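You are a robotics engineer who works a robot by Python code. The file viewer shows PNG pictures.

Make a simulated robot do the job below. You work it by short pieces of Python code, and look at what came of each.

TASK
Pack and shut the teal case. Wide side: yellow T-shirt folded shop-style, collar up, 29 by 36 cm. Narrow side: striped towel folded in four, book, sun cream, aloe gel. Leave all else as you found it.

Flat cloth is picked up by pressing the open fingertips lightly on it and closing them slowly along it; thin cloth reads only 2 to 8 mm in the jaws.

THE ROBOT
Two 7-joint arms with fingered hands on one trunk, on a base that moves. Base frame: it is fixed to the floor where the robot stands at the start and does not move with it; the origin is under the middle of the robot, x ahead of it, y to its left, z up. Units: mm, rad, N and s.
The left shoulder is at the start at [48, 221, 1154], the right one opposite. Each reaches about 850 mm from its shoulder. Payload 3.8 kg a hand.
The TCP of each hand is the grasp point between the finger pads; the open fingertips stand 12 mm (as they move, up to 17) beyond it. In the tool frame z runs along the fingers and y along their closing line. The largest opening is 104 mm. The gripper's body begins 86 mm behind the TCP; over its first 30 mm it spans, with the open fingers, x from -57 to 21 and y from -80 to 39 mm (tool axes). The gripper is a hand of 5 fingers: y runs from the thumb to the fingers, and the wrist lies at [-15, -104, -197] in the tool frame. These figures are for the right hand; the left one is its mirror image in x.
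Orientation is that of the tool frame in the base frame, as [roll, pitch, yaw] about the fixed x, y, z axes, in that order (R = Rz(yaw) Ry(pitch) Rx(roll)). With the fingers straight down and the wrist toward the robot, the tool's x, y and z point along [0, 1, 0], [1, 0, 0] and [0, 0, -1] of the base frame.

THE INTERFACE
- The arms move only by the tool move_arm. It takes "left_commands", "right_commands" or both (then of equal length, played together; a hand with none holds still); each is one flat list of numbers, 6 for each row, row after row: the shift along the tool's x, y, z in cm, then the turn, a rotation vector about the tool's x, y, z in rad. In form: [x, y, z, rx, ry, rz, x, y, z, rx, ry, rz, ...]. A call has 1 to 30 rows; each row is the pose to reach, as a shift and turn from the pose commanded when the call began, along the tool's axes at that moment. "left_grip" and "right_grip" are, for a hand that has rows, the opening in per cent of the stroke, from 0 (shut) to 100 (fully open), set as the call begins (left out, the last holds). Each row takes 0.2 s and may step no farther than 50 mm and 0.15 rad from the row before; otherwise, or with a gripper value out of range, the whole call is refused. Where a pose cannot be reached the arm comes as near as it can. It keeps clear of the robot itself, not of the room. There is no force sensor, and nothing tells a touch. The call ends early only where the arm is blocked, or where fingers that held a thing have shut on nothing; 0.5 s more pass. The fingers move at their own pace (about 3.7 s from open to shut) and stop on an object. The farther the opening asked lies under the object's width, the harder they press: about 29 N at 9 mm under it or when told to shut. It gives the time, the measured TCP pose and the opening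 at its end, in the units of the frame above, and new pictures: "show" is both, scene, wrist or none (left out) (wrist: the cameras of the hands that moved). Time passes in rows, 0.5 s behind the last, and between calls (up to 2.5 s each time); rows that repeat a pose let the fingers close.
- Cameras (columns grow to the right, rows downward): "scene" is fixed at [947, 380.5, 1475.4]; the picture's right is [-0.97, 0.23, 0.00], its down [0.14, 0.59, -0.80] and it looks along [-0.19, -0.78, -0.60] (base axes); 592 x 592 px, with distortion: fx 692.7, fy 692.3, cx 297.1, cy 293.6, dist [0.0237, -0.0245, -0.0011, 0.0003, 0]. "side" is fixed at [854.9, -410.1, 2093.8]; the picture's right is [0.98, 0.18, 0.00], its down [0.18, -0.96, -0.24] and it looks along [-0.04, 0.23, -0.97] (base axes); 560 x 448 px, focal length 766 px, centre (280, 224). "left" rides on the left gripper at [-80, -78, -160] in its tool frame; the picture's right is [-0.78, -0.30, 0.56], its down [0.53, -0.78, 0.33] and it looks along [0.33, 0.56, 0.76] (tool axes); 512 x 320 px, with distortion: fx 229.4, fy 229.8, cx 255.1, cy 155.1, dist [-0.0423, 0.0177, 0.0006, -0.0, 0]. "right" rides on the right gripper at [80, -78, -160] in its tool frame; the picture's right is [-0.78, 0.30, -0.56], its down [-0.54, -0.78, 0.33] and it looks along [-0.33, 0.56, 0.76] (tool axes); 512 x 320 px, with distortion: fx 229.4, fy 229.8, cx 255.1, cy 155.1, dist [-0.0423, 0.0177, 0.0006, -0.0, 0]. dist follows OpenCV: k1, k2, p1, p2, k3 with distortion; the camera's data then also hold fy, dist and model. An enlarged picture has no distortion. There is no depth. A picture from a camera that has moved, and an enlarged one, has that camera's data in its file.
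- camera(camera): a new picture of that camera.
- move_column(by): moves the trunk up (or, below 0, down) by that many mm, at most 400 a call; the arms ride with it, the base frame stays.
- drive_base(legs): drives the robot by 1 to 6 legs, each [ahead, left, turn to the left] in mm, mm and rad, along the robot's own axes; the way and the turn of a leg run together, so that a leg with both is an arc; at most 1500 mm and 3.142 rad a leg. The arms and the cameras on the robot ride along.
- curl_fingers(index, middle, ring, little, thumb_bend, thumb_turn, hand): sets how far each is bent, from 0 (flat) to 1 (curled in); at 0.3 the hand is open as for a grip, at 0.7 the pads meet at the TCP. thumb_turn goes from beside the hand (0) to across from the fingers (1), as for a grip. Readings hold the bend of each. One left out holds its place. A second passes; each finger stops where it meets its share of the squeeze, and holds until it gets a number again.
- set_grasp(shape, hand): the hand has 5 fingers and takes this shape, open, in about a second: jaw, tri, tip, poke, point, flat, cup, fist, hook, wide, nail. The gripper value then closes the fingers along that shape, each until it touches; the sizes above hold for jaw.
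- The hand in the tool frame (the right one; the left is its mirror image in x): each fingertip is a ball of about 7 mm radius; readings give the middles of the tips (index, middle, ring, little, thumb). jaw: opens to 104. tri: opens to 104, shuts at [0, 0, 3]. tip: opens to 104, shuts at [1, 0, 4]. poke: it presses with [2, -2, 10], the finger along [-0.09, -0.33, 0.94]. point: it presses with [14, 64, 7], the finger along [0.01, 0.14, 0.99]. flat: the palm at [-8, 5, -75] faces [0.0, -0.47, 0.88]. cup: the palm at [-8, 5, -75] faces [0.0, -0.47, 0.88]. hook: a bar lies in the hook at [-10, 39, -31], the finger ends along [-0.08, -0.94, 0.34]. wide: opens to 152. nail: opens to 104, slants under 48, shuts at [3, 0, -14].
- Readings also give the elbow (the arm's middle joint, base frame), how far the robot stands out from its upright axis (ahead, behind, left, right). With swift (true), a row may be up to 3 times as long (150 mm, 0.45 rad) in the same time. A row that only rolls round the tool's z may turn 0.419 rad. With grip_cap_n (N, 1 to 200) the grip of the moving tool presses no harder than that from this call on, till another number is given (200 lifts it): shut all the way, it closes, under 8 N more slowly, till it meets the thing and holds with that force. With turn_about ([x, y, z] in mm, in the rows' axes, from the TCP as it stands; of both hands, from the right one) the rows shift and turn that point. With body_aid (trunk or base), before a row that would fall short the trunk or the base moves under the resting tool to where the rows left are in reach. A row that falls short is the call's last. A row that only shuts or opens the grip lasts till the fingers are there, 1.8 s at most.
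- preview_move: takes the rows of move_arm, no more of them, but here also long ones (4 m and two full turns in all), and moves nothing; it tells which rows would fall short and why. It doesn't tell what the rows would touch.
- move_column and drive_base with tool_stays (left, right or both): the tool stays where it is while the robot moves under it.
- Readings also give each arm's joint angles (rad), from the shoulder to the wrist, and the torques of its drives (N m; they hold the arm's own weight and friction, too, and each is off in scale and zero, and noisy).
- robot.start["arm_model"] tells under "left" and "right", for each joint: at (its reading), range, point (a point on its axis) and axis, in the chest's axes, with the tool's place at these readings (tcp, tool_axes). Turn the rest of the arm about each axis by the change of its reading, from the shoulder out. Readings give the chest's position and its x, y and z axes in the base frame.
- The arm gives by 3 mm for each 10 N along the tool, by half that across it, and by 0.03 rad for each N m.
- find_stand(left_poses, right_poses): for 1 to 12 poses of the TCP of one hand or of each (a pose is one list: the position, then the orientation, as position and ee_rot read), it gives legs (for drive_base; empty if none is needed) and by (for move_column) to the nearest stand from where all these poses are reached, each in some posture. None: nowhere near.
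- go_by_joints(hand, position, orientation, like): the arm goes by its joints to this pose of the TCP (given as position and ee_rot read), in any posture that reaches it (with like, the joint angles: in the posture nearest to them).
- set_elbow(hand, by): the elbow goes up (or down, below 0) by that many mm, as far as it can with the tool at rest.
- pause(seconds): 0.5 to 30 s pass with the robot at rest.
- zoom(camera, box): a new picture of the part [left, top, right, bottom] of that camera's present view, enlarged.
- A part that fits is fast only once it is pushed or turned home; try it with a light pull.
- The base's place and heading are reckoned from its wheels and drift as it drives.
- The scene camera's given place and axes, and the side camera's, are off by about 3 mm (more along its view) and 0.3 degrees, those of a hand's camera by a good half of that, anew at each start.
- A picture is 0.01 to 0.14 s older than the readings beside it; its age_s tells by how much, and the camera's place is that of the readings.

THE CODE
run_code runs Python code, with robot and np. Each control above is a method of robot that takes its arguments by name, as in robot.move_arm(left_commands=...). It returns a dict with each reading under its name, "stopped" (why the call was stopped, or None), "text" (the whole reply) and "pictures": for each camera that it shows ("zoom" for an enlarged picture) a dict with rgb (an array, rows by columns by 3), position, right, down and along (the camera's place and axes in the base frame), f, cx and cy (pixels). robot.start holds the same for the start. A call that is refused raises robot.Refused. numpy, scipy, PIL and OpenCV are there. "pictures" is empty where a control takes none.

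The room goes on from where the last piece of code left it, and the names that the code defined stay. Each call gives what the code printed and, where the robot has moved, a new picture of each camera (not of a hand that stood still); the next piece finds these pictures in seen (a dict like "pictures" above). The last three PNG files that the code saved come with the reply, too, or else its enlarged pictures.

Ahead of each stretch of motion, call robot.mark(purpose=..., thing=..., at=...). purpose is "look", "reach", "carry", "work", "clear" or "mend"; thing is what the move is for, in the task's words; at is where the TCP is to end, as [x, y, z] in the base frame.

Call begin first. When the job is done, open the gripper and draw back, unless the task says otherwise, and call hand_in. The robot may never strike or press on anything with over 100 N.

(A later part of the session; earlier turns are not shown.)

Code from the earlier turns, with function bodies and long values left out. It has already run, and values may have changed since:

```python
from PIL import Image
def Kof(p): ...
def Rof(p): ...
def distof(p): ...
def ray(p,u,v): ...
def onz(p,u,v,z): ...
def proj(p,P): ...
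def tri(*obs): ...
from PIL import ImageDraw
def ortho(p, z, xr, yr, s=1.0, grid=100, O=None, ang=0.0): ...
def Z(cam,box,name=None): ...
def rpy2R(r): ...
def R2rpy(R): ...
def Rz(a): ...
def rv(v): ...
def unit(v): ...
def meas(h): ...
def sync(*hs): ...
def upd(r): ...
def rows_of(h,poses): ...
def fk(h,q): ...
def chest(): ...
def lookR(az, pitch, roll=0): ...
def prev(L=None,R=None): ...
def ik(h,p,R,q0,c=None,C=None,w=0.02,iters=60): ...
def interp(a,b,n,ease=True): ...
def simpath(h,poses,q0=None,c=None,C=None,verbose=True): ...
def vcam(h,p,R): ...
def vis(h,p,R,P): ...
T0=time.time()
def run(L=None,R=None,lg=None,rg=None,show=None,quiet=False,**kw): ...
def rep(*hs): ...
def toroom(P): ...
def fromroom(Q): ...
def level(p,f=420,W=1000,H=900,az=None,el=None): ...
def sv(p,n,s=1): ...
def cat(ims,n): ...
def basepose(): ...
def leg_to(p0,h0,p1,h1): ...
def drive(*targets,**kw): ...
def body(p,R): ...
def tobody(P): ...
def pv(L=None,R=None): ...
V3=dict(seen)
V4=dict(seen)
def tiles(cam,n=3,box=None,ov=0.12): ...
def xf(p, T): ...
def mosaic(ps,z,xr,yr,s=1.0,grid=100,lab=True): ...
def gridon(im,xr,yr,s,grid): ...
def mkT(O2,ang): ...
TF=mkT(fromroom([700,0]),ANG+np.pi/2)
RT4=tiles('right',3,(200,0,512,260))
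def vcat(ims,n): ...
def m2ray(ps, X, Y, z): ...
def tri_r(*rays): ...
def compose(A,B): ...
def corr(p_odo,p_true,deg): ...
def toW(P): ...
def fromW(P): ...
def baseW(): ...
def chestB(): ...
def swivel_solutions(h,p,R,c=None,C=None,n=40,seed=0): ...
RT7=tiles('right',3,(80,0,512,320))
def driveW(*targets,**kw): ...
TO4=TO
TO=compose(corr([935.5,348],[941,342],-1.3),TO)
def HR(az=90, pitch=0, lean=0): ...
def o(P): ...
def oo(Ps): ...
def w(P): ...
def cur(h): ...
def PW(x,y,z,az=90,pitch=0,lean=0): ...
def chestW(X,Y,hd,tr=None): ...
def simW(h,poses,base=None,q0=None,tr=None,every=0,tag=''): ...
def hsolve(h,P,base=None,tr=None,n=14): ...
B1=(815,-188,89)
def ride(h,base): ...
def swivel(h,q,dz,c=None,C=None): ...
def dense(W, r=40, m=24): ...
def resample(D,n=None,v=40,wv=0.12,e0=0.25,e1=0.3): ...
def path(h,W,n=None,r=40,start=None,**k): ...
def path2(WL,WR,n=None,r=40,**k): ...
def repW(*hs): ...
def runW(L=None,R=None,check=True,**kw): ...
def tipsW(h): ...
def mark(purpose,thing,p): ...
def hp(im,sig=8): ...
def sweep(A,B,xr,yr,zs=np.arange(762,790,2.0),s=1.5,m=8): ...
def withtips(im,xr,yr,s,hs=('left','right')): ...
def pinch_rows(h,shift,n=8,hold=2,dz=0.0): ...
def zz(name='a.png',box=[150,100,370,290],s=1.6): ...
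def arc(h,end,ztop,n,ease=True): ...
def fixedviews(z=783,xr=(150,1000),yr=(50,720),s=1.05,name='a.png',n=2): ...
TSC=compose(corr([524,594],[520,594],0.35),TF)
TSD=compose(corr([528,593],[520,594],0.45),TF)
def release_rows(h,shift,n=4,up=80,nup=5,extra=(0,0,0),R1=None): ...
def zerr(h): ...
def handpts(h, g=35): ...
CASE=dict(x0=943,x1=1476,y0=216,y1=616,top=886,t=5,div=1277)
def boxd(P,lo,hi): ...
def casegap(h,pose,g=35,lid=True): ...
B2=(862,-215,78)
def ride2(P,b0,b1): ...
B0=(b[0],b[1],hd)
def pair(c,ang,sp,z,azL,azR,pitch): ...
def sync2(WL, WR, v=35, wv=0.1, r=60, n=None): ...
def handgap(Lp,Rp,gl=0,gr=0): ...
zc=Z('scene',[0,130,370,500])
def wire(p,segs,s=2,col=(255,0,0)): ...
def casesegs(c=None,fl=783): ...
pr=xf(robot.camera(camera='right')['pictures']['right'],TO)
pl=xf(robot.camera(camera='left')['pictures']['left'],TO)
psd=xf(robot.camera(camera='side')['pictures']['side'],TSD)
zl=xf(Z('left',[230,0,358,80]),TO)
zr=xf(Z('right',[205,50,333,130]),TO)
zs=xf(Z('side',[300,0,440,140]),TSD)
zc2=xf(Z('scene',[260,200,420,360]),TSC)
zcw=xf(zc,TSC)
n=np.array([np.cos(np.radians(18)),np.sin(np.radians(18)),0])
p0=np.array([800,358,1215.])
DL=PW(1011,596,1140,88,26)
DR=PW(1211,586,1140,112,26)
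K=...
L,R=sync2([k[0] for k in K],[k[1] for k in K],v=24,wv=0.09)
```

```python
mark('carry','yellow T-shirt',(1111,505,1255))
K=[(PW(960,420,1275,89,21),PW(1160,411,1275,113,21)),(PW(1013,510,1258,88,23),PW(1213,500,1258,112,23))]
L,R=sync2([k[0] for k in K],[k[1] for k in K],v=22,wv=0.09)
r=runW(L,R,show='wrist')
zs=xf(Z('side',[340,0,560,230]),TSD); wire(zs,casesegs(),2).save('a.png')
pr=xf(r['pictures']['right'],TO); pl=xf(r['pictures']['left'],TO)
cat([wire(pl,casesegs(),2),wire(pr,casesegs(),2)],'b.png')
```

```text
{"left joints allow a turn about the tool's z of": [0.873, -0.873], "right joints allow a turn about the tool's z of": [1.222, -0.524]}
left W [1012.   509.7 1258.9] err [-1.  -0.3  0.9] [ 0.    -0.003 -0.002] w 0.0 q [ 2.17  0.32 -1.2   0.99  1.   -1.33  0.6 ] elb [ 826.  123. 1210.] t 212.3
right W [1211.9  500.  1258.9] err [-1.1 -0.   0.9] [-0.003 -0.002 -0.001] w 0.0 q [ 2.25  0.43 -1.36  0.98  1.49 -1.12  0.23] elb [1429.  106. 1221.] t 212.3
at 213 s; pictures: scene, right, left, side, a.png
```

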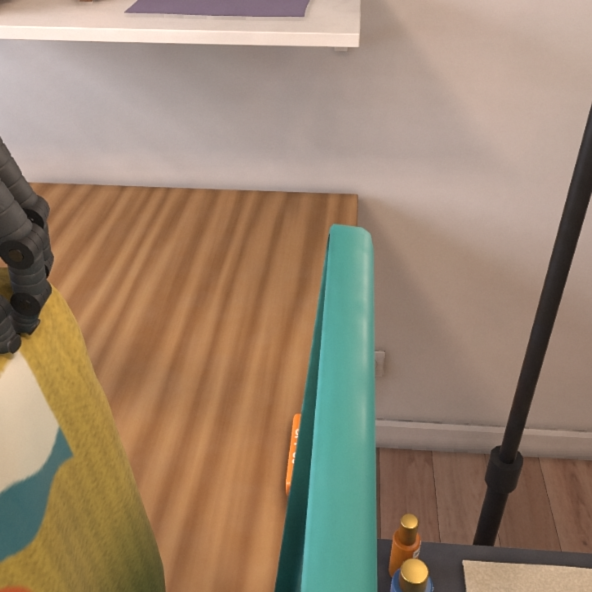

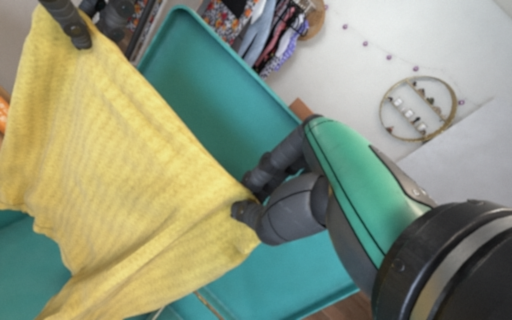

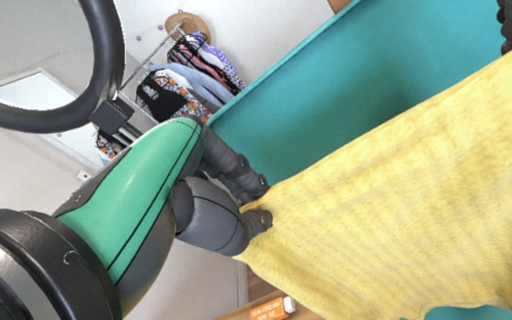

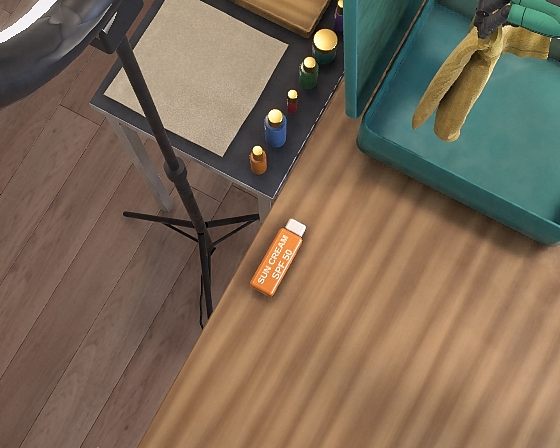

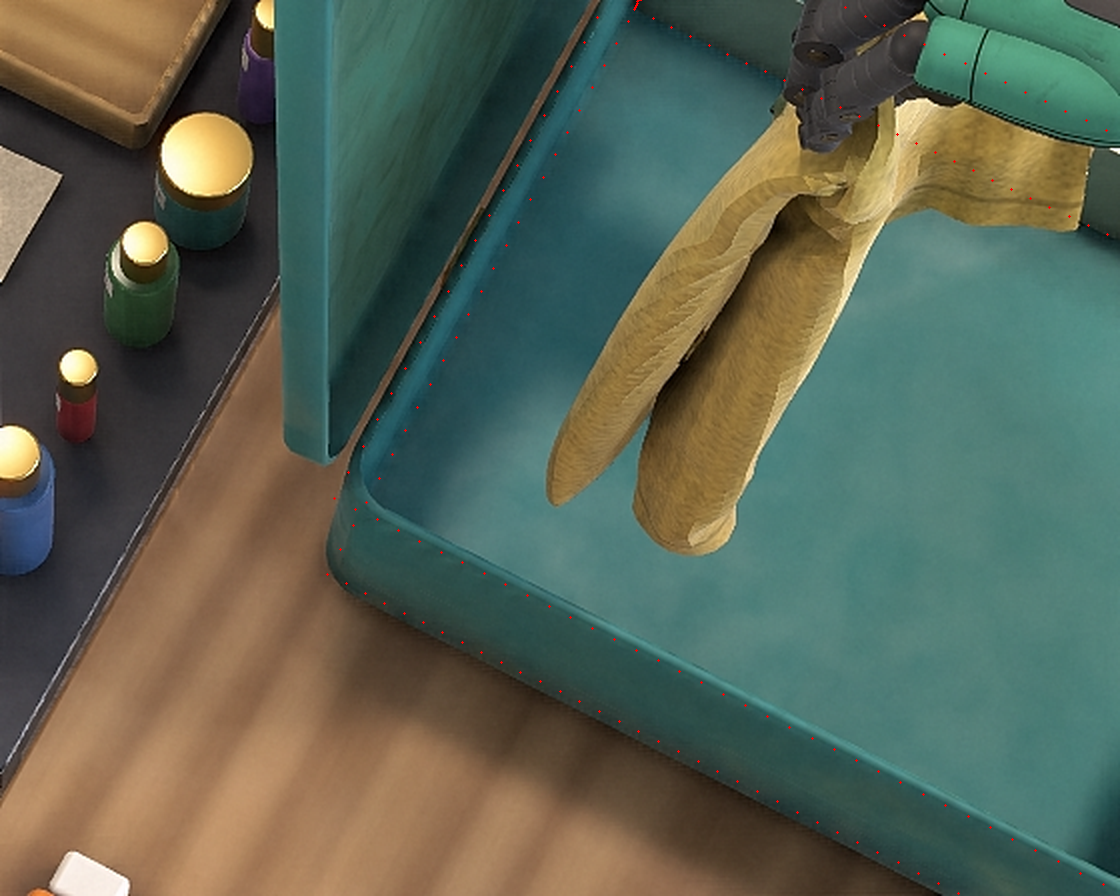

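```python
for z in(900,930,960):
    print(z,[onz(zs,u/2,v/2,z).round() for u,v in((555,503),(690,555),(735,520),(1078,228),(930,208),(775,110))])
print('right cam')
for z in(900,930,960):
    print(z,[onz(pr,u,v,z).round() for u,v in((0,208),(35,230),(60,245),(70,272),(40,318),(130,318))])
print('left cam')
for z in(900,930,960):
    print(z,[onz(pl,u,v,z).round() for u,v in((330,318),(425,315),(440,305),(500,307))])
cat([wire(pl,casesegs(),2),wire(pr,casesegs(),2)],'b.png')
```

```text
900 [array([980., 531., 900.]), array([986., 471., 900.]), array([1009.,  461.,  900.]), array([1202.,  387.,  900.]), array([1180.,  447.,  900.]), array([1191.,  526.,  900.])]
930 [array([967., 531., 930.]), array([973., 472., 930.]), array([996., 462., 930.]), array([1184.,  390.,  930.]), array([1162.,  449.,  930.]), array([1173.,  526.,  930.])]
960 [array([955., 530., 960.]), array([961., 473., 960.]), array([983., 463., 960.]), array([1166.,  393.,  960.]), array([1145.,  450.,  960.]), array([1155.,  526.,  960.])]
right cam
900 [array([969., 488., 900.]), array([1028.,  499.,  900.]), array([1071.,  509.,  900.]), array([1117.,  494.,  900.]), array([1143.,  437.,  900.]), array([1239.,  507.,  900.])]
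930 [array([983., 479., 930.]), array([1038.,  489.,  930.]), array([1078.,  498.,  930.]), array([1122.,  484.,  930.]), array([1146.,  432.,  930.]), array([1236.,  497.,  930.])]
960 [array([997., 470., 960.]), array([1048.,  480.,  960.]), array([1086.,  488.,  960.]), array([1126.,  475.,  960.]), array([1149.,  426.,  960.]), array([1233.,  487.,  960.])]
left cam
900 [array([902., 534., 900.]), array([1051.,  493.,  900.]), array([1078.,  498.,  900.]), array([1140.,  477.,  900.])]
930 [array([914., 524., 930.]), array([1054.,  486.,  930.]), array([1078.,  491.,  930.]), array([1136.,  471.,  930.])]
960 [array([925., 513., 960.]), array([1056.,  478.,  960.]), array([1079.,  483.,  960.]), array([1133.,  464.,  960.])]
at 213 s; pictures: none, as the robot has not moved
```

```python
for z,pt,y in((850,15,288),(840,10,284),(830,5,280),(820,0,277),(810,-3,274)):
    EL=PW(1015,y,z,88,pt); ER=PW(1215,y-8,z,112,pt)
    print(z,pt,y,casegap('left',EL,0),casegap('left',EL,30),'|',casegap('right',ER,0),casegap('right',ER,30),round(handgap(EL,ER)))
```

```text
850 15 288 {'L': (16.0, 13), 'F': (5.5, 18)} {'L': (16.6, 13), 'F': (0.1, 18)} | {'F': (0.7, 18), 'D': (14.3, 12)} {'F': (-4.2, 18), 'D': (20.4, 12)} 31
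840 10 284 {'L': (16.1, 13), 'F': (4.0, 18)} {'L': (16.5, 13), 'F': (-1.5, 18)} | {'F': (-1.7, 18), 'D': (14.4, 12)} {'F': (-6.9, 18), 'D': (20.0, 12)} 27
830 5 280 {'L': (15.5, 14), 'F': (4.3, 18)} {'L': (15.8, 14), 'F': (-1.3, 18)} | {'F': (-1.8, 18), 'D': (14.9, 12)} {'F': (-6.9, 18), 'D': (20.4, 12)} 22
820 0 277 {'L': (15.6, 14), 'F': (5.9, 18)} {'L': (16.0, 14), 'F': (0.4, 18)} | {'F': (-0.5, 18), 'D': (15.3, 12)} {'F': (-5.6, 18), 'D': (20.9, 12)} 17
810 -3 274 {'L': (11.6, 15), 'F': (0.0, 19)} {'L': (11.6, 15), 'F': (0.0, 19)} | {'F': (-2.2, 19), 'D': (15.5, 12)} {'F': (-5.9, 18), 'D': (21.1, 12)} 15
at 213 s; pictures: none, as the robot has not moved
```

```python
mark('carry','yellow T-shirt',(1116,288,855))
K=[(PW(1016,565,1222,88,25),PW(1216,558,1222,112,25)),(PW(1016,594,1165,88,26),PW(1216,588,1165,112,26)),(PW(1016,585,1122,88,26),PW(1216,579,1122,112,26)),(PW(1016,545,1078,88,26),PW(1216,539,1078,112,26)),(PW(1016,470,1005,88,25),PW(1216,464,1005,112,25))]
L,R=sync2([k[0] for k in K],[k[1] for k in K],v=18,wv=0.09)
print(len(L))
r=runW(L,R,show='wrist')
zs=xf(Z('side',[340,0,560,230]),TSD); wire(zs,casesegs(),2).save('a.png')
```

```text
21
{"left joints allow a turn about the tool's z of": [2.443, -2.269], "right joints allow a turn about the tool's z of": [2.793, -2.094]}
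left W [1015.4  469.6 1005.8] err [-0.6 -0.4  0.8] [ 0.003 -0.005 -0.002] w 0.0 q [ 1.74  0.7  -1.38  1.75  0.62 -1.18  1.14] elb [ 726.  107. 1086.] t 218.3
right W [1214.7  463.8 1006.1] err [-1.3 -0.2  1.1] [-0.002  0.005  0.   ] w 0.0 q [ 1.86  0.84 -1.53  1.74  0.97 -0.76  0.79] elb [1532.   76. 1110.] t 218.3
at 219 s; pictures: scene, right, left, side, a.png
```

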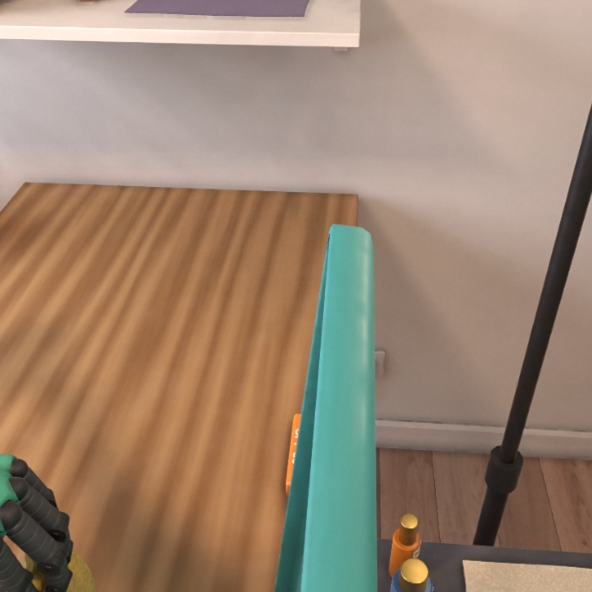

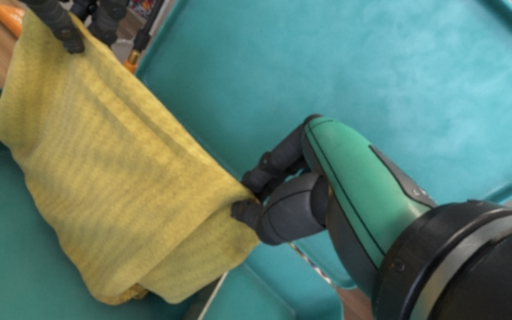

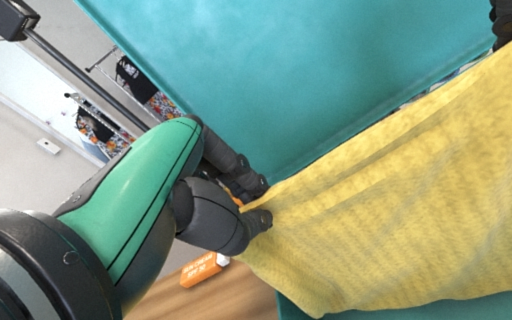

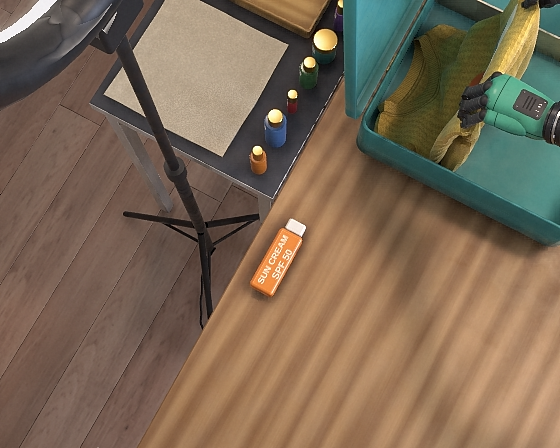

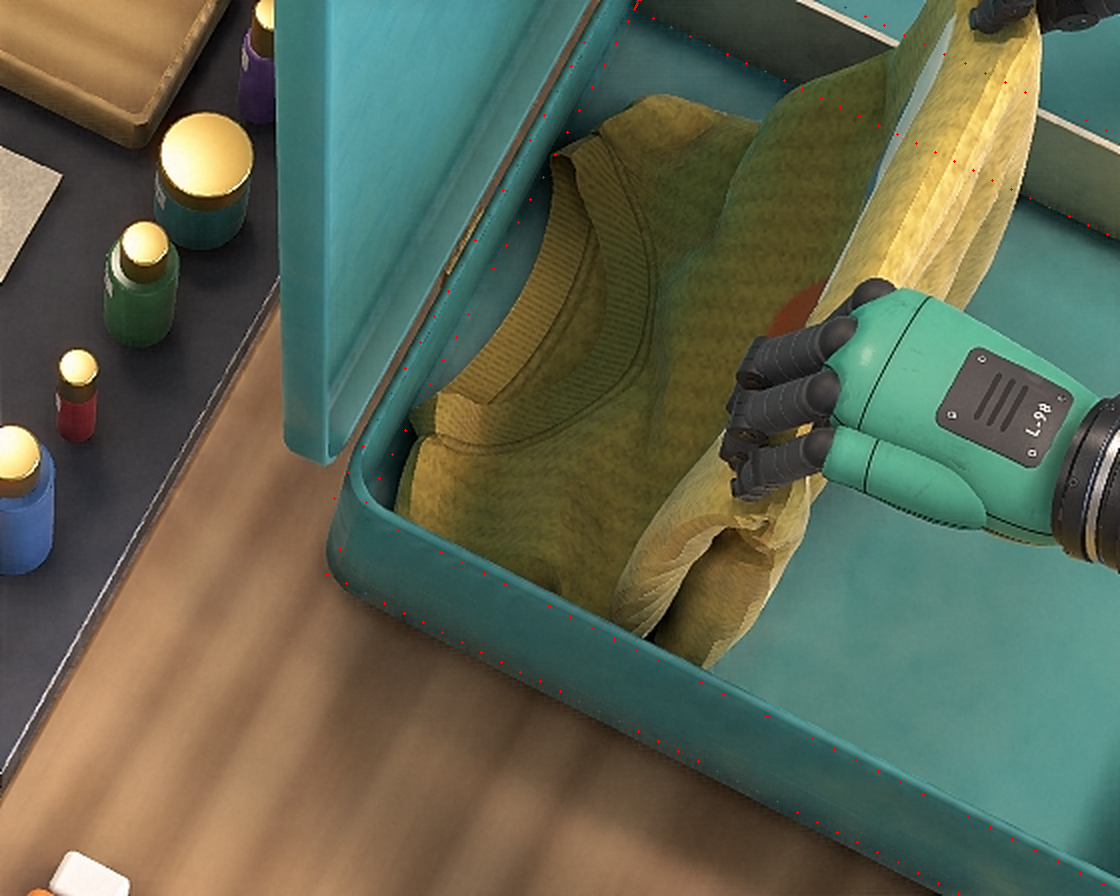

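```python
m=mosaic([zs],792,(920,1320),(300,640),2.2,50); m.save('a.png')
zr=Z('right',[20,160,276,320]); zl=Z('left',[256,160,512,320]); cat([Image.fromarray(z['rgb']).resize((819,512),Image.LANCZOS) for z in(zl,zr)],'b.png')
```

```text
at 219 s; pictures: a.png, b.png
```

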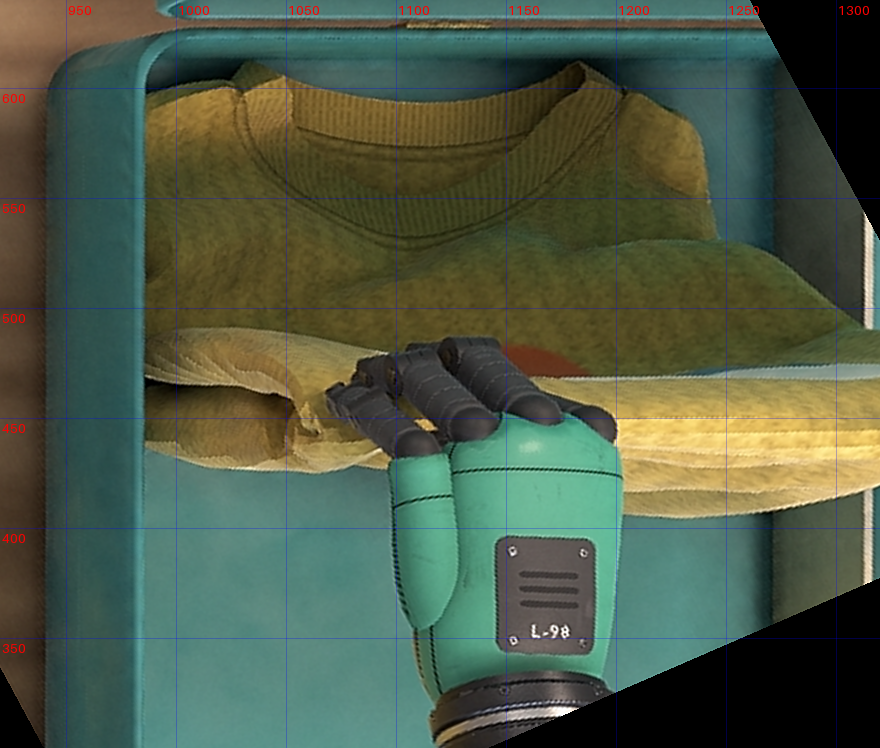

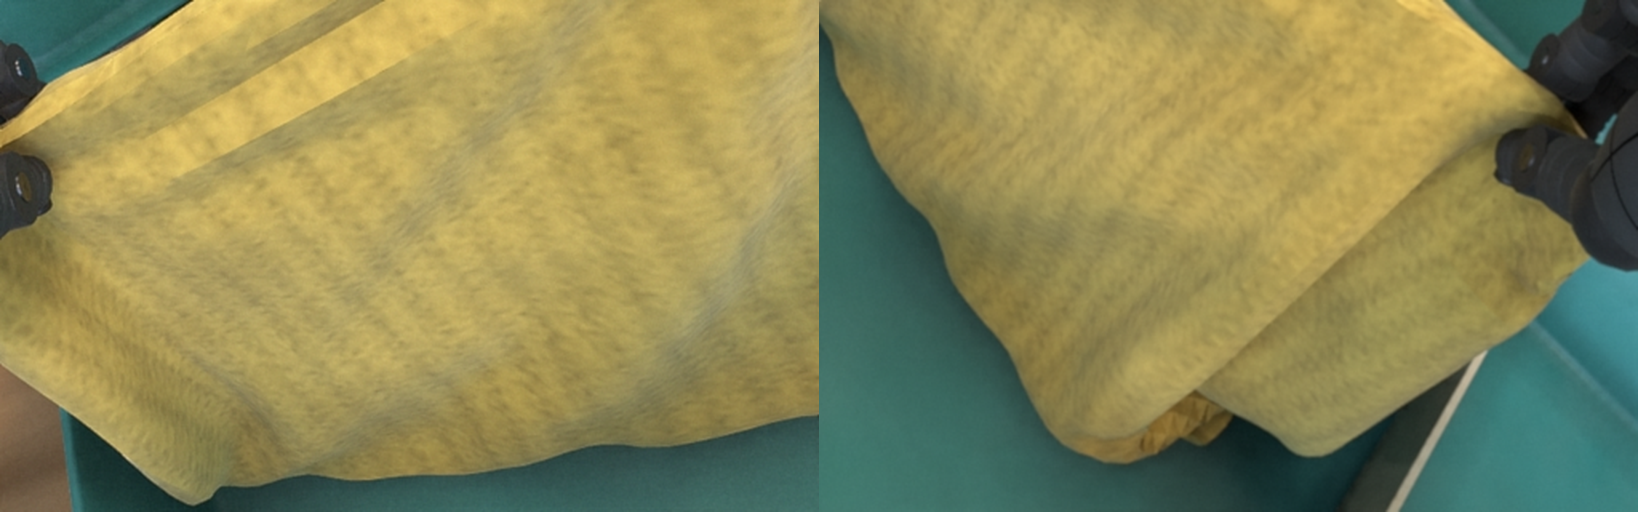

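```python
K=[(PW(1016,390,930,88,21),PW(1215,384,930,112,21)),(PW(1015,325,876,88,15),PW(1214,319,876,112,15)),(PW(1014,294,858,88,12),PW(1214,288,858,112,12))]
L,R=sync2([k[0] for k in K],[k[1] for k in K],v=18,wv=0.09)
print(len(L),[min(list(v[0] for v in casegap('left',p,0).values())+[99]) for p in L],[min(list(v[0] for v in casegap('right',p,0).values())+[99]) for p in R],[round(handgap(a,b)) for a,b in zip(L,R)])
sl=simW('left',L,every=6); sr=simW('right',R,every=6)
r=runW(L,R,show='wrist')
zs=xf(Z('side',[340,0,560,230]),TSD); mosaic([zs],792,(920,1320),(240,640),2.2,50).save('a.png')
pr=xf(r['pictures']['right'],TO); pl=xf(r['pictures']['left'],TO)
cat([wire(pl,casesegs(),2),wire(pr,casesegs(),2)],'b.png')
```

```text
15 [99, 99, 99, 99, 99, 99, 99, 99, 37.7, 29.1, 22.0, 17.7, 16.4, 16.0, 15.7] [99, 99, 99, 99, 99, 99, 99, 99, 99, 99, 99, 32.1, 25.2, 20.0, 15.1] [38, 38, 37, 37, 36, 35, 35, 34, 33, 32, 31, 30, 29, 28, 28]
 left 5 tcp [1016.  404.  943.] q [ 1.64  0.82 -1.43  2.01  0.54 -1.26  1.28] err 0.3 elb [ 703.   84. 1064.] wr [ 995.  234. 1087.]
 left 11 tcp [1015.  330.  879.] q [ 1.55  0.9  -1.49  2.21  0.5  -1.34  1.38] err 0.3 elb [ 685.   65. 1046.] wr [ 995.  177. 1042.]
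 left 14 tcp [1014.  294.  858.] q [ 1.51  0.93 -1.51  2.29  0.51 -1.38  1.42] err 0.3 elb [ 679.   56. 1040.] wr [ 994.  151. 1029.]
 right 5 tcp [1215.  398.  943.] q [ 1.77  0.96 -1.57  2.    0.77 -0.82  0.98] err 0.2 elb [1559.   52. 1089.] wr [1293.  246. 1087.]
 right 11 tcp [1214.  324.  879.] q [ 1.69  1.04 -1.63  2.21  0.66 -0.91  1.09] err 0.3 elb [1574.   32. 1073.] wr [1285.  187. 1042.]
 right 14 tcp [1214.  288.  858.] q [ 1.66  1.07 -1.66  2.29  0.65 -0.97  1.13] err 0.3 elb [1579.   25. 1068.] wr [1282.  161. 1029.]
{"left joints allow a turn about the tool's z of": [4.189, -1.571], "right joints allow a turn about the tool's z of": [1.92, -3.84]}
left W [1014.1  294.1  858.4] err [0.1 0.1 0.4] [-0.002 -0.004  0.001] w 0.0 q [ 1.52  0.92 -1.51  2.29  0.51 -1.39  1.43] elb [ 677.   59. 1039.] t 222.2
right W [1213.3  287.   858.7] err [-0.7 -1.   0.7] [-0.002 -0.001  0.005] w 0.0 q [ 1.68  1.09 -1.67  2.3   0.66 -0.96  1.12] elb [1578.   22. 1071.] t 222.2
at 223 s; pictures: scene, right, left, side, a.png
```

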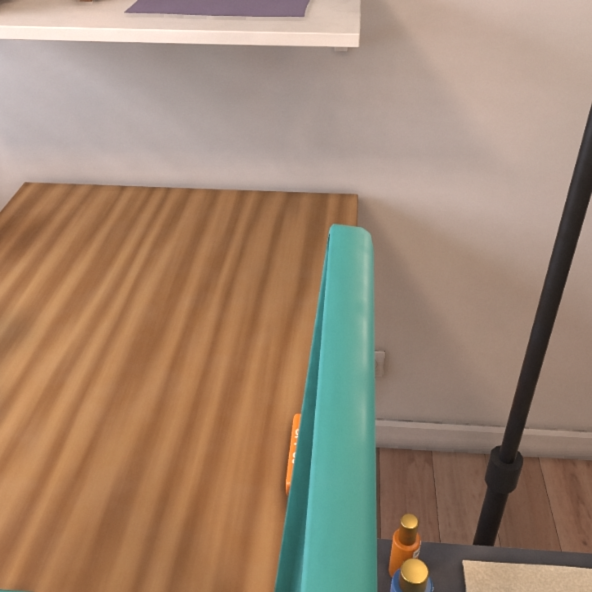

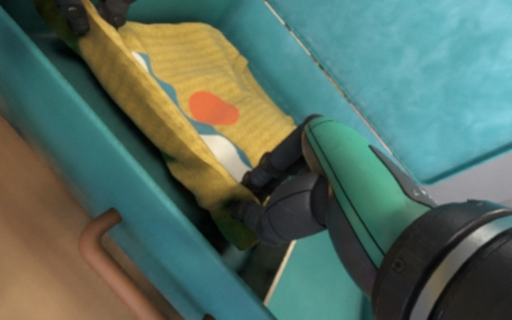

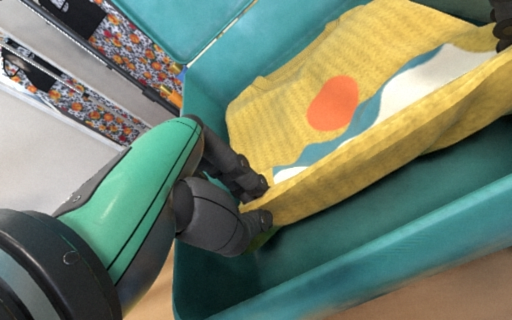

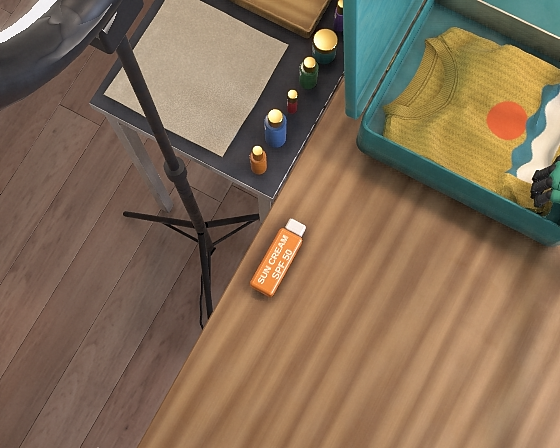

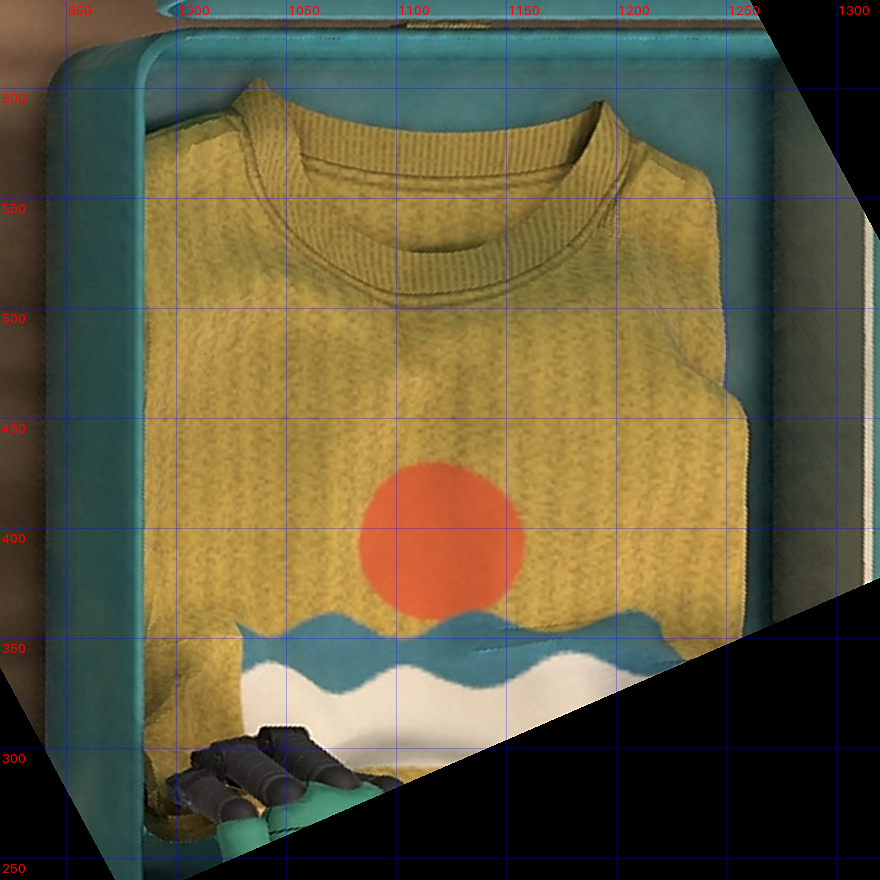

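```python
K=[(PW(1014,281,834,88,2),PW(1214,281,834,112,2))]
L,R=sync2([k[0] for k in K],[k[1] for k in K],n=4)
gap=lambda h,P,g: min(list(v[0] for v in casegap(h,P,g).values())+[99])
print([gap('left',p,0) for p in L],[gap('right',p,0) for p in R],[round(handgap(a,b)) for a,b in zip(L,R)])
r=runW(L,R)
mark('clear','yellow T-shirt',(1114,290,950))
L=[PW(1014,281+1.2*i,834+0.5*i,88,2) for i in range(1,7)]; R=[PW(1214,281+1.2*i,834+0.5*i,112,2) for i in range(1,7)]
print([gap('left',p,32) for p in L],[gap('right',p,32) for p in R])
r=runW(L,R,lg=32,rg=32,show='wrist')
pr=xf(r['pictures']['right'],TO); pl=xf(r['pictures']['left'],TO)
cat([wire(pl,[],2),wire(pr,[],2)],'b.png')
```

```text
[15.2, 12.1, 9.2, 8.1] [13.5, 11.2, 9.9, 9.8] [26, 22, 18, 16]
{"left joints allow a turn about the tool's z of": [4.014, -1.745], "right joints allow a turn about the tool's z of": [2.094, -3.665]}
left W [1013.7  280.3  834.9] err [-0.3 -0.7  0.9] [-0.     0.002 -0.002] w 0.0 q [ 1.51  0.89 -1.49  2.22  0.69 -1.4   1.36] elb [ 683.   64. 1036.] t 229.0
right W [1213.1  280.9  834.6] err [-0.9 -0.1  0.6] [ 0.003 -0.002  0.004] w 0.0 q [ 1.7   1.   -1.68  2.21  0.85 -1.03  1.02] elb [1563.   42. 1071.] t 229.0
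[3.4, 4.7, 5.9, 7.2, 8.5, 9.7] [5.6, 6.8, 8.1, 9.3, 10.6, 11.8]
{"left joints allow a turn about the tool's z of": [4.014, -1.745], "right joints allow a turn about the tool's z of": [2.094, -3.665]}
left W [1013.4  288.   837.4] err [-0.6 -0.2  0.4] [-0.     0.002 -0.002] w 35.6 q [ 1.52  0.88 -1.5   2.2   0.7  -1.38  1.35] elb [ 685.   66. 1041.] t 232.0
right W [1213.5  288.1  837.9] err [-0.5 -0.1  0.9] [ 0.003 -0.002  0.005] w 33.7 q [ 1.7   0.99 -1.68  2.18  0.87 -1.02  1.  ] elb [1562.   45. 1073.] t 232.0
at 233 s; pictures: scene, right, left, side
```

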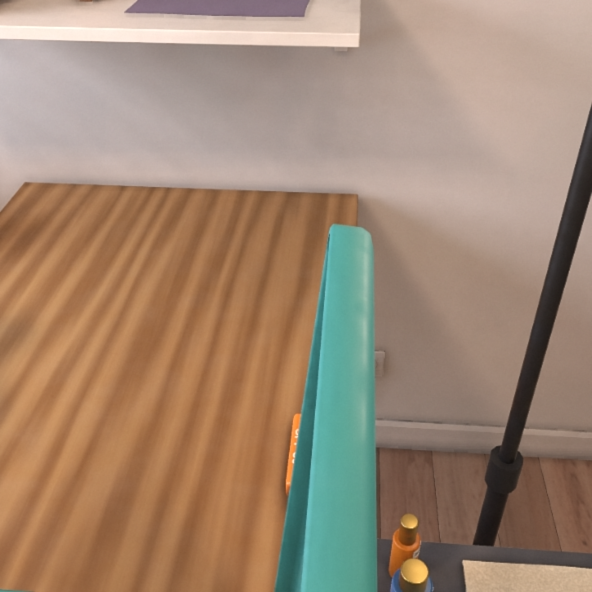

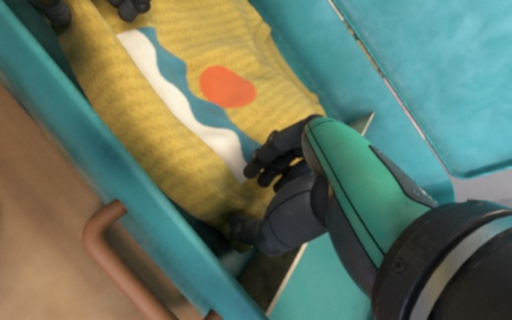

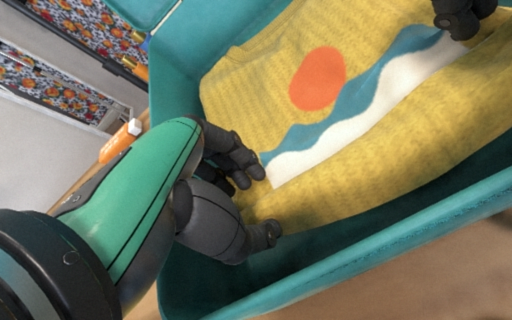

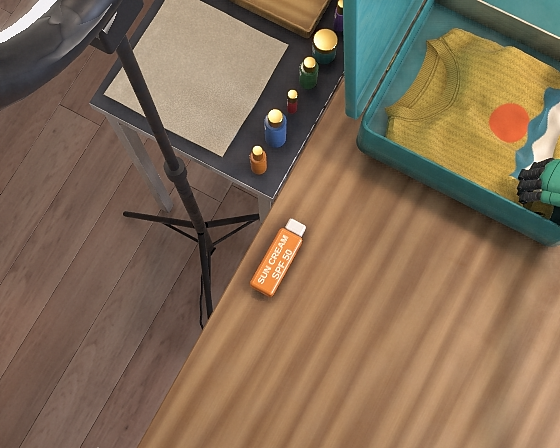

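```python
mark('clear','yellow T-shirt',(1114,270,1000))
K=[(PW(1012,290,900,88,0),PW(1216,290,900,111,0)),(PW(990,270,1000,86,-14),PW(1240,270,1000,100,-14))]
L,R=sync2([k[0] for k in K],[k[1] for k in K],v=35,wv=0.1)
print([gap('left',p,34) for p in L],[gap('right',p,34) for p in R],[round(handgap(a,b)) for a,b in zip(L,R)])
r=runW(L,R,show='wrist')
tl=[xf(p,TO) for p in tiles('left',2)]; tr_=[xf(p,TO) for p in tiles('right',2)]
zs=xf(Z('side',[340,0,560,230]),TSD)
cat([mosaic(ps,792,(920,1320),(180,640),1.35,50) for ps in(tl,tr_,[zs])],'a.png')
```

```text
[15.6, 16.5, 32.8, 99, 99, 99, 99] [19.5, 30.0, 99, 99, 99, 99, 99] [16, 15, 15, 17, 20, 25, 30]
{"left joints allow a turn about the tool's z of": [2.443, -2.094], "right joints allow a turn about the tool's z of": [2.269, -2.443]}
left W [ 989.6  268.8 1000.9] err [-0.4 -1.2  0.9] [-0.    -0.002 -0.003] w 35.5 q [ 1.8   0.84 -1.22  2.01  1.39 -1.71  1.05] elb [ 693.   79. 1107.] t 234.5
right W [1239.5  269.5 1001. ] err [-0.5 -0.5  1. ] [0.003 0.004 0.003] w 33.7 q [ 2.03  0.9  -1.48  2.    1.52 -1.53  0.94] elb [1543.   58. 1146.] t 234.5
at 235 s; pictures: scene, right, left, side, a.png
```

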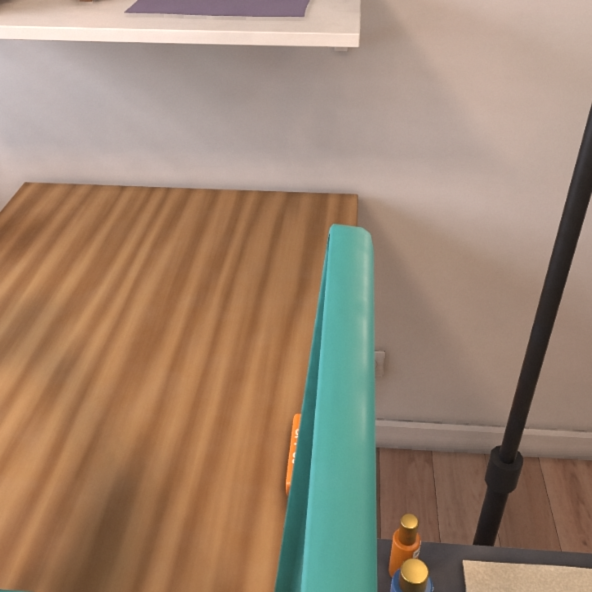

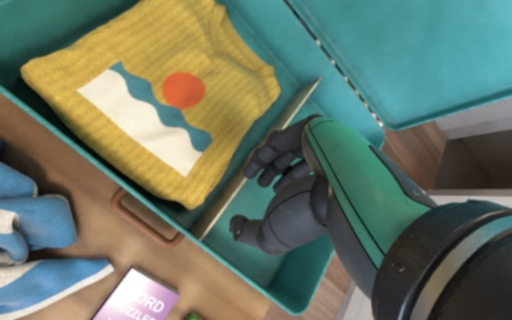

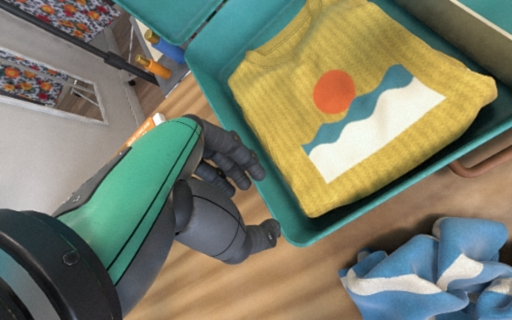

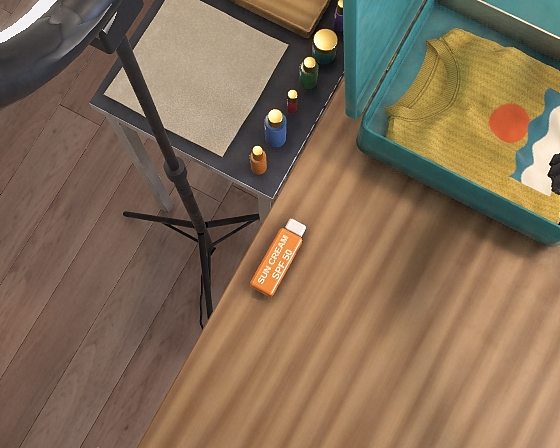

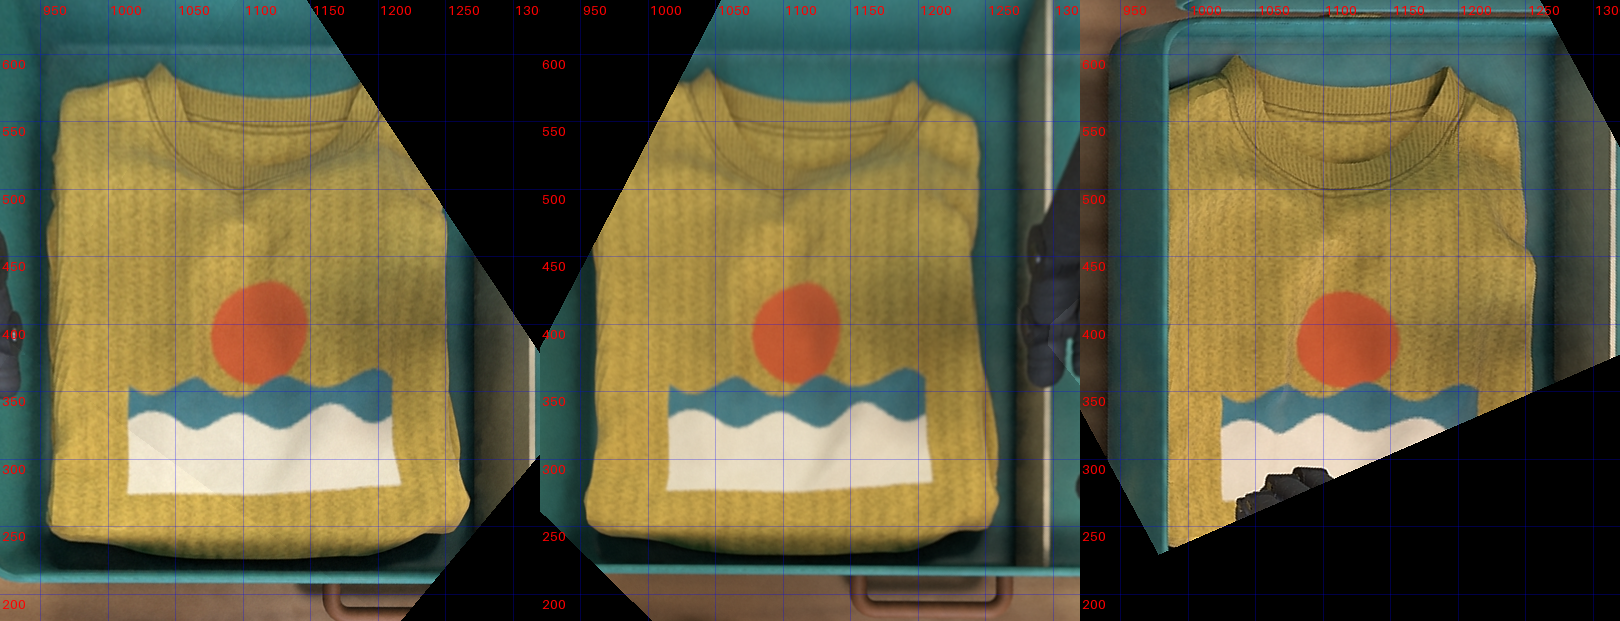

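```python
cat([mosaic(ps,795,(900,1400),(-40,260),1.6,50) for ps in(tl,tr_)],'a.png')
for P in (PW(960,110,1010,85,-22),PW(960,60,1000,85,-25)):
    simW('left',path('left',[P]))
for P in (PW(1260,110,1010,95,-22),PW(1260,60,1000,95,-25)):
    simW('right',path('right',[P]))
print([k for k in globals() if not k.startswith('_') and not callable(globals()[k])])
```

```text
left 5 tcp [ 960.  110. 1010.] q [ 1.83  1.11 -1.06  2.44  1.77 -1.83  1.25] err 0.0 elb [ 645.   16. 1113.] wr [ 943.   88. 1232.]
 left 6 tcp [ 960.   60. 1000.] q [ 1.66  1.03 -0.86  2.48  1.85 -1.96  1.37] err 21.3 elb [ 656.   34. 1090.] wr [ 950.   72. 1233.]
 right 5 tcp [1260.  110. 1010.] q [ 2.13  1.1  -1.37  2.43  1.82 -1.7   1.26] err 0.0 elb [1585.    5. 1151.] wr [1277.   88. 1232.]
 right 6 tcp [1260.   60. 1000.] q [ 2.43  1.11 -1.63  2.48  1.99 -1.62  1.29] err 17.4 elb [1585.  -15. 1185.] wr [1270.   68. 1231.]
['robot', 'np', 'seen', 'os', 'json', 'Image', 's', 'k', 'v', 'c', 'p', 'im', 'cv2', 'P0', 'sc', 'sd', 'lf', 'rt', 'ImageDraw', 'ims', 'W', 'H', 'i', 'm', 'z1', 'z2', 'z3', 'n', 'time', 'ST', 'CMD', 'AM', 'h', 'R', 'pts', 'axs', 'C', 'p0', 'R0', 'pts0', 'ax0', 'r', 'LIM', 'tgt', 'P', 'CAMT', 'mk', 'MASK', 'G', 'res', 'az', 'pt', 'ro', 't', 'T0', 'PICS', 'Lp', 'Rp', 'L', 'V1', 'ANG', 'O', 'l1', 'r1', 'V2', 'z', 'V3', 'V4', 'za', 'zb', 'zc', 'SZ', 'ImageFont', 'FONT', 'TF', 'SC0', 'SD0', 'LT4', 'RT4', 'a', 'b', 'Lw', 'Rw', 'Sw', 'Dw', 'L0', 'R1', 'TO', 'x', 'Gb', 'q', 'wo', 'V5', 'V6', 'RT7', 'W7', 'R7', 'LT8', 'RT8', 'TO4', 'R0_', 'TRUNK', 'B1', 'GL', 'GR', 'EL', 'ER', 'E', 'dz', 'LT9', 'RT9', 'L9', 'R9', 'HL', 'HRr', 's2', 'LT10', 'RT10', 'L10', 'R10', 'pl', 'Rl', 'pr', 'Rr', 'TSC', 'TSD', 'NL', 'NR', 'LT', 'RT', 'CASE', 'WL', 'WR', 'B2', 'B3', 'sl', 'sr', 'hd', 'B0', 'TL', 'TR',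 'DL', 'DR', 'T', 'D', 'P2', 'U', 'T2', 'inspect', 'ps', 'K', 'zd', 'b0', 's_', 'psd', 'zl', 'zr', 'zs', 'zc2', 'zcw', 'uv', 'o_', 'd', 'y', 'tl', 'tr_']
at 235 s; pictures: a.png
```

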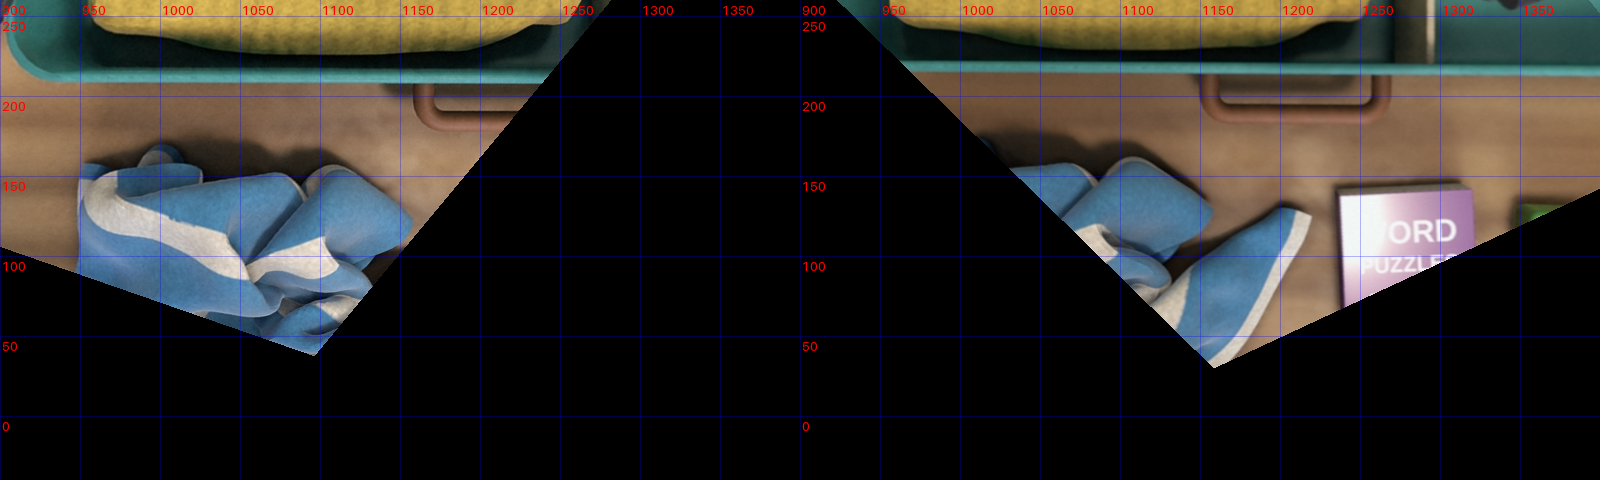

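```python
def desc(x,d=0):
    if isinstance(x,dict) and 'rgb' in x: return 'pic@'+str(np.round(x['position']).tolist())+' al'+str(np.round(x['along'],2).tolist())
    if isinstance(x,dict): return {k:desc(v,d+1) for k,v in x.items()} if d<2 else '..'
    if isinstance(x,(list,tuple)): return [desc(v,d+1) for v in x[:2]]+[len(x)] if d<2 else '..'
    return type(x).__name__
for k in('P0','PICS','V1','V2','V3','V4','V5','V6','W7','R7','RT7','LT8','RT8','LT4','RT4','L0','R1','Lw','Rw','L9','R9'):
    print(k,desc(globals()[k]))
print(T0,TF,TO4,TO,B0,B1,B2)
```

```text
P0 {'scene': 'pic@[947.0, 380.0, 1475.0] al[-0.19, -0.78, -0.6]', 'right': 'pic@[364.0, -287.0, 1143.0] al[0.55, -0.33, -0.76]', 'left': 'pic@[456.0, 6.0, 1156.0] al[0.55, 0.34, -0.76]', 'side': 'pic@[855.0, -410.0, 2094.0] al[-0.04, 0.23, -0.97]'}
PICS [0]
V1 {'scene': 'pic@[947.0, 380.0, 1475.0] al[-0.19, -0.78, -0.6]', 'right': 'pic@[306.0, -157.0, 1127.0] al[0.7, -0.1, -0.71]', 'left': 'pic@[444.0, 248.0, 1055.0] al[-0.3, 0.84, -0.45]', 'side': 'pic@[855.0, -410.0, 2094.0] al[-0.04, 0.23, -0.97]'}
V2 {'scene': 'pic@[947.0, 380.0, 1475.0] al[-0.19, -0.78, -0.6]', 'right': 'pic@[473.0, 1077.0, 1128.0] al[0.63, -0.32, -0.71]', 'left': 'pic@[731.0, 1418.0, 1055.0] al[-0.02, 0.89, -0.45]', 'side': 'pic@[855.0, -410.0, 2094.0] al[-0.04, 0.23, -0.97]'}
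V3 {'scene': 'pic@[947.0, 380.0, 1475.0] al[-0.19, -0.78, -0.6]', 'right': 'pic@[2129.0, 639.0, 1127.0] al[0.58, -0.4, -0.71]', 'left': 'pic@[2288.0, 869.0, 1171.0] al[0.75, -0.21, -0.63]', 'side': 'pic@[855.0, -410.0, 2094.0] al[-0.04, 0.23, -0.97]'}
V4 {'scene': 'pic@[947.0, 380.0, 1475.0] al[-0.19, -0.78, -0.6]', 'right': 'pic@[1896.0, 410.0, 1127.0] al[-0.6, -0.36, -0.71]', 'left': 'pic@[2042.0, 175.0, 1171.0] al[-0.5, -0.6, -0.63]', 'side': 'pic@[855.0, -410.0, 2094.0] al[-0.04, 0.23, -0.97]'}
V5 pic@[2244.0, 24.0, 1122.0] al[-0.72, 0.35, -0.59]
V6 pic@[2244.0, 24.0, 1123.0] al[-0.73, 0.35, -0.59]
W7 ['pic@[1486.0, -55.0, 1155.0] al[-0.47, 0.59, -0.66]', 'pic@[1486.0, -55.0, 1155.0] al[-0.47, 0.59, -0.66]', 9]
R7 pic@[1486.0, -55.0, 1155.0] al[-0.47, 0.59, -0.66]
RT7 ['pic@[1738.0, 337.0, 1155.0] al[-0.69, -0.3, -0.66]', 'pic@[1738.0, 337.0, 1155.0] al[-0.69, -0.3, -0.66]', 9]
LT8 ['pic@[1397.0, -352.0, 1184.0] al[-0.68, -0.18, -0.71]', 'pic@[1397.0, -352.0, 1184.0] al[-0.68, -0.18, -0.71]', 9]
RT8 ['pic@[1480.0, -30.0, 1154.0] al[-0.65, 0.38, -0.66]', 'pic@[1480.0, -30.0, 1154.0] al[-0.65, 0.38, -0.66]', 9]
LT4 ['pic@[2042.0, 175.0, 1171.0] al[-0.5, -0.6, -0.63]', 'pic@[2042.0, 175.0, 1171.0] al[-0.5, -0.6, -0.63]', 6]
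RT4 ['pic@[1896.0, 410.0, 1127.0] al[-0.6, -0.36, -0.71]', 'pic@[1896.0, 410.0, 1127.0] al[-0.6, -0.36, -0.71]', 6]
L0 ['pic@[761.0, 1017.0, 1156.0] al[0.49, -0.43, -0.76]', 1]
R1 ['pic@[561.0, 1111.0, 1127.0] al[0.11, -0.7, -0.71]', 1]
Lw ['pic@[1399.0, -444.0, 1171.0] al[-0.72, 0.29, -0.63]', 'pic@[1399.0, -444.0, 1171.0] al[-0.72, 0.29, -0.63]', 6]
Rw ['pic@[1579.0, -235.0, 1127.0] al[-0.53, 0.47, -0.71]', 'pic@[1579.0, -235.0, 1127.0] al[-0.53, 0.47, -0.71]', 6]
L9 ['pic@[695.0, 290.0, 1184.0] al[-0.32, 0.63, -0.71]', 'pic@[695.0, 290.0, 1184.0] al[-0.32, 0.63, -0.71]', 9]
R9 ['pic@[1027.0, 277.0, 1155.0] al[0.23, 0.72, -0.66]', 'pic@[1027.0, 277.0, 1155.0] al[0.23, 0.72, -0.66]', 6]
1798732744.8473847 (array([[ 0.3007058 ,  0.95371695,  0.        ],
       [-0.95371695,  0.3007058 ,  0.        ],
       [ 0.        ,  0.        ,  1.        ]]), array([ 617.90524112, 1450.54521049,    0.        ])) (array([[ 0.27060045,  0.96269175,  0.        ],
       [-0.96269175,  0.27060045,  0.        ],
       [ 0.        ,  0.        ,  1.        ]]), array([ 690.51865404, 1527.36949174,    0.        ])) (array([[ 0.24868989,  0.96858316,  0.        ],
       [-0.96858316,  0.24868989,  0.        ],
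       [ 0.        ,  0.        ,  1.        ]]), array([ 722.83845902, 1526.62390654,    0.        ])) (np.float64(866.3700407257431), np.float64(-218.61100459408385), np.float64(89.92750701329483)) (815, -188, 89) (862, -215, 78)
at 235 s; pictures: none, as the robot has not moved
```

```python
A=[mosaic([xf(p,TO4) for p in ps_],0,(0,2600),(-1800,200),0.3,200) for ps_ in ([V3['right'],V3['left']],[V4['left'],V4['right']])]
cat(A,'a.png')
cat([Image.fromarray(p['rgb']).resize((768,480)) for p in (V3['right'],V4['left'])],'b.png')
RTw=[xf(p,TO4) for p in RT4]
cat([mosaic([xf(p,TO) for p in RT7],795,(900,1300),(-60,240),2,50),mosaic(RTw,795,(900,1300),(-60,240),2,50)],'c.png')
```

```text
at 235 s; pictures: a.png, b.png, c.png
```

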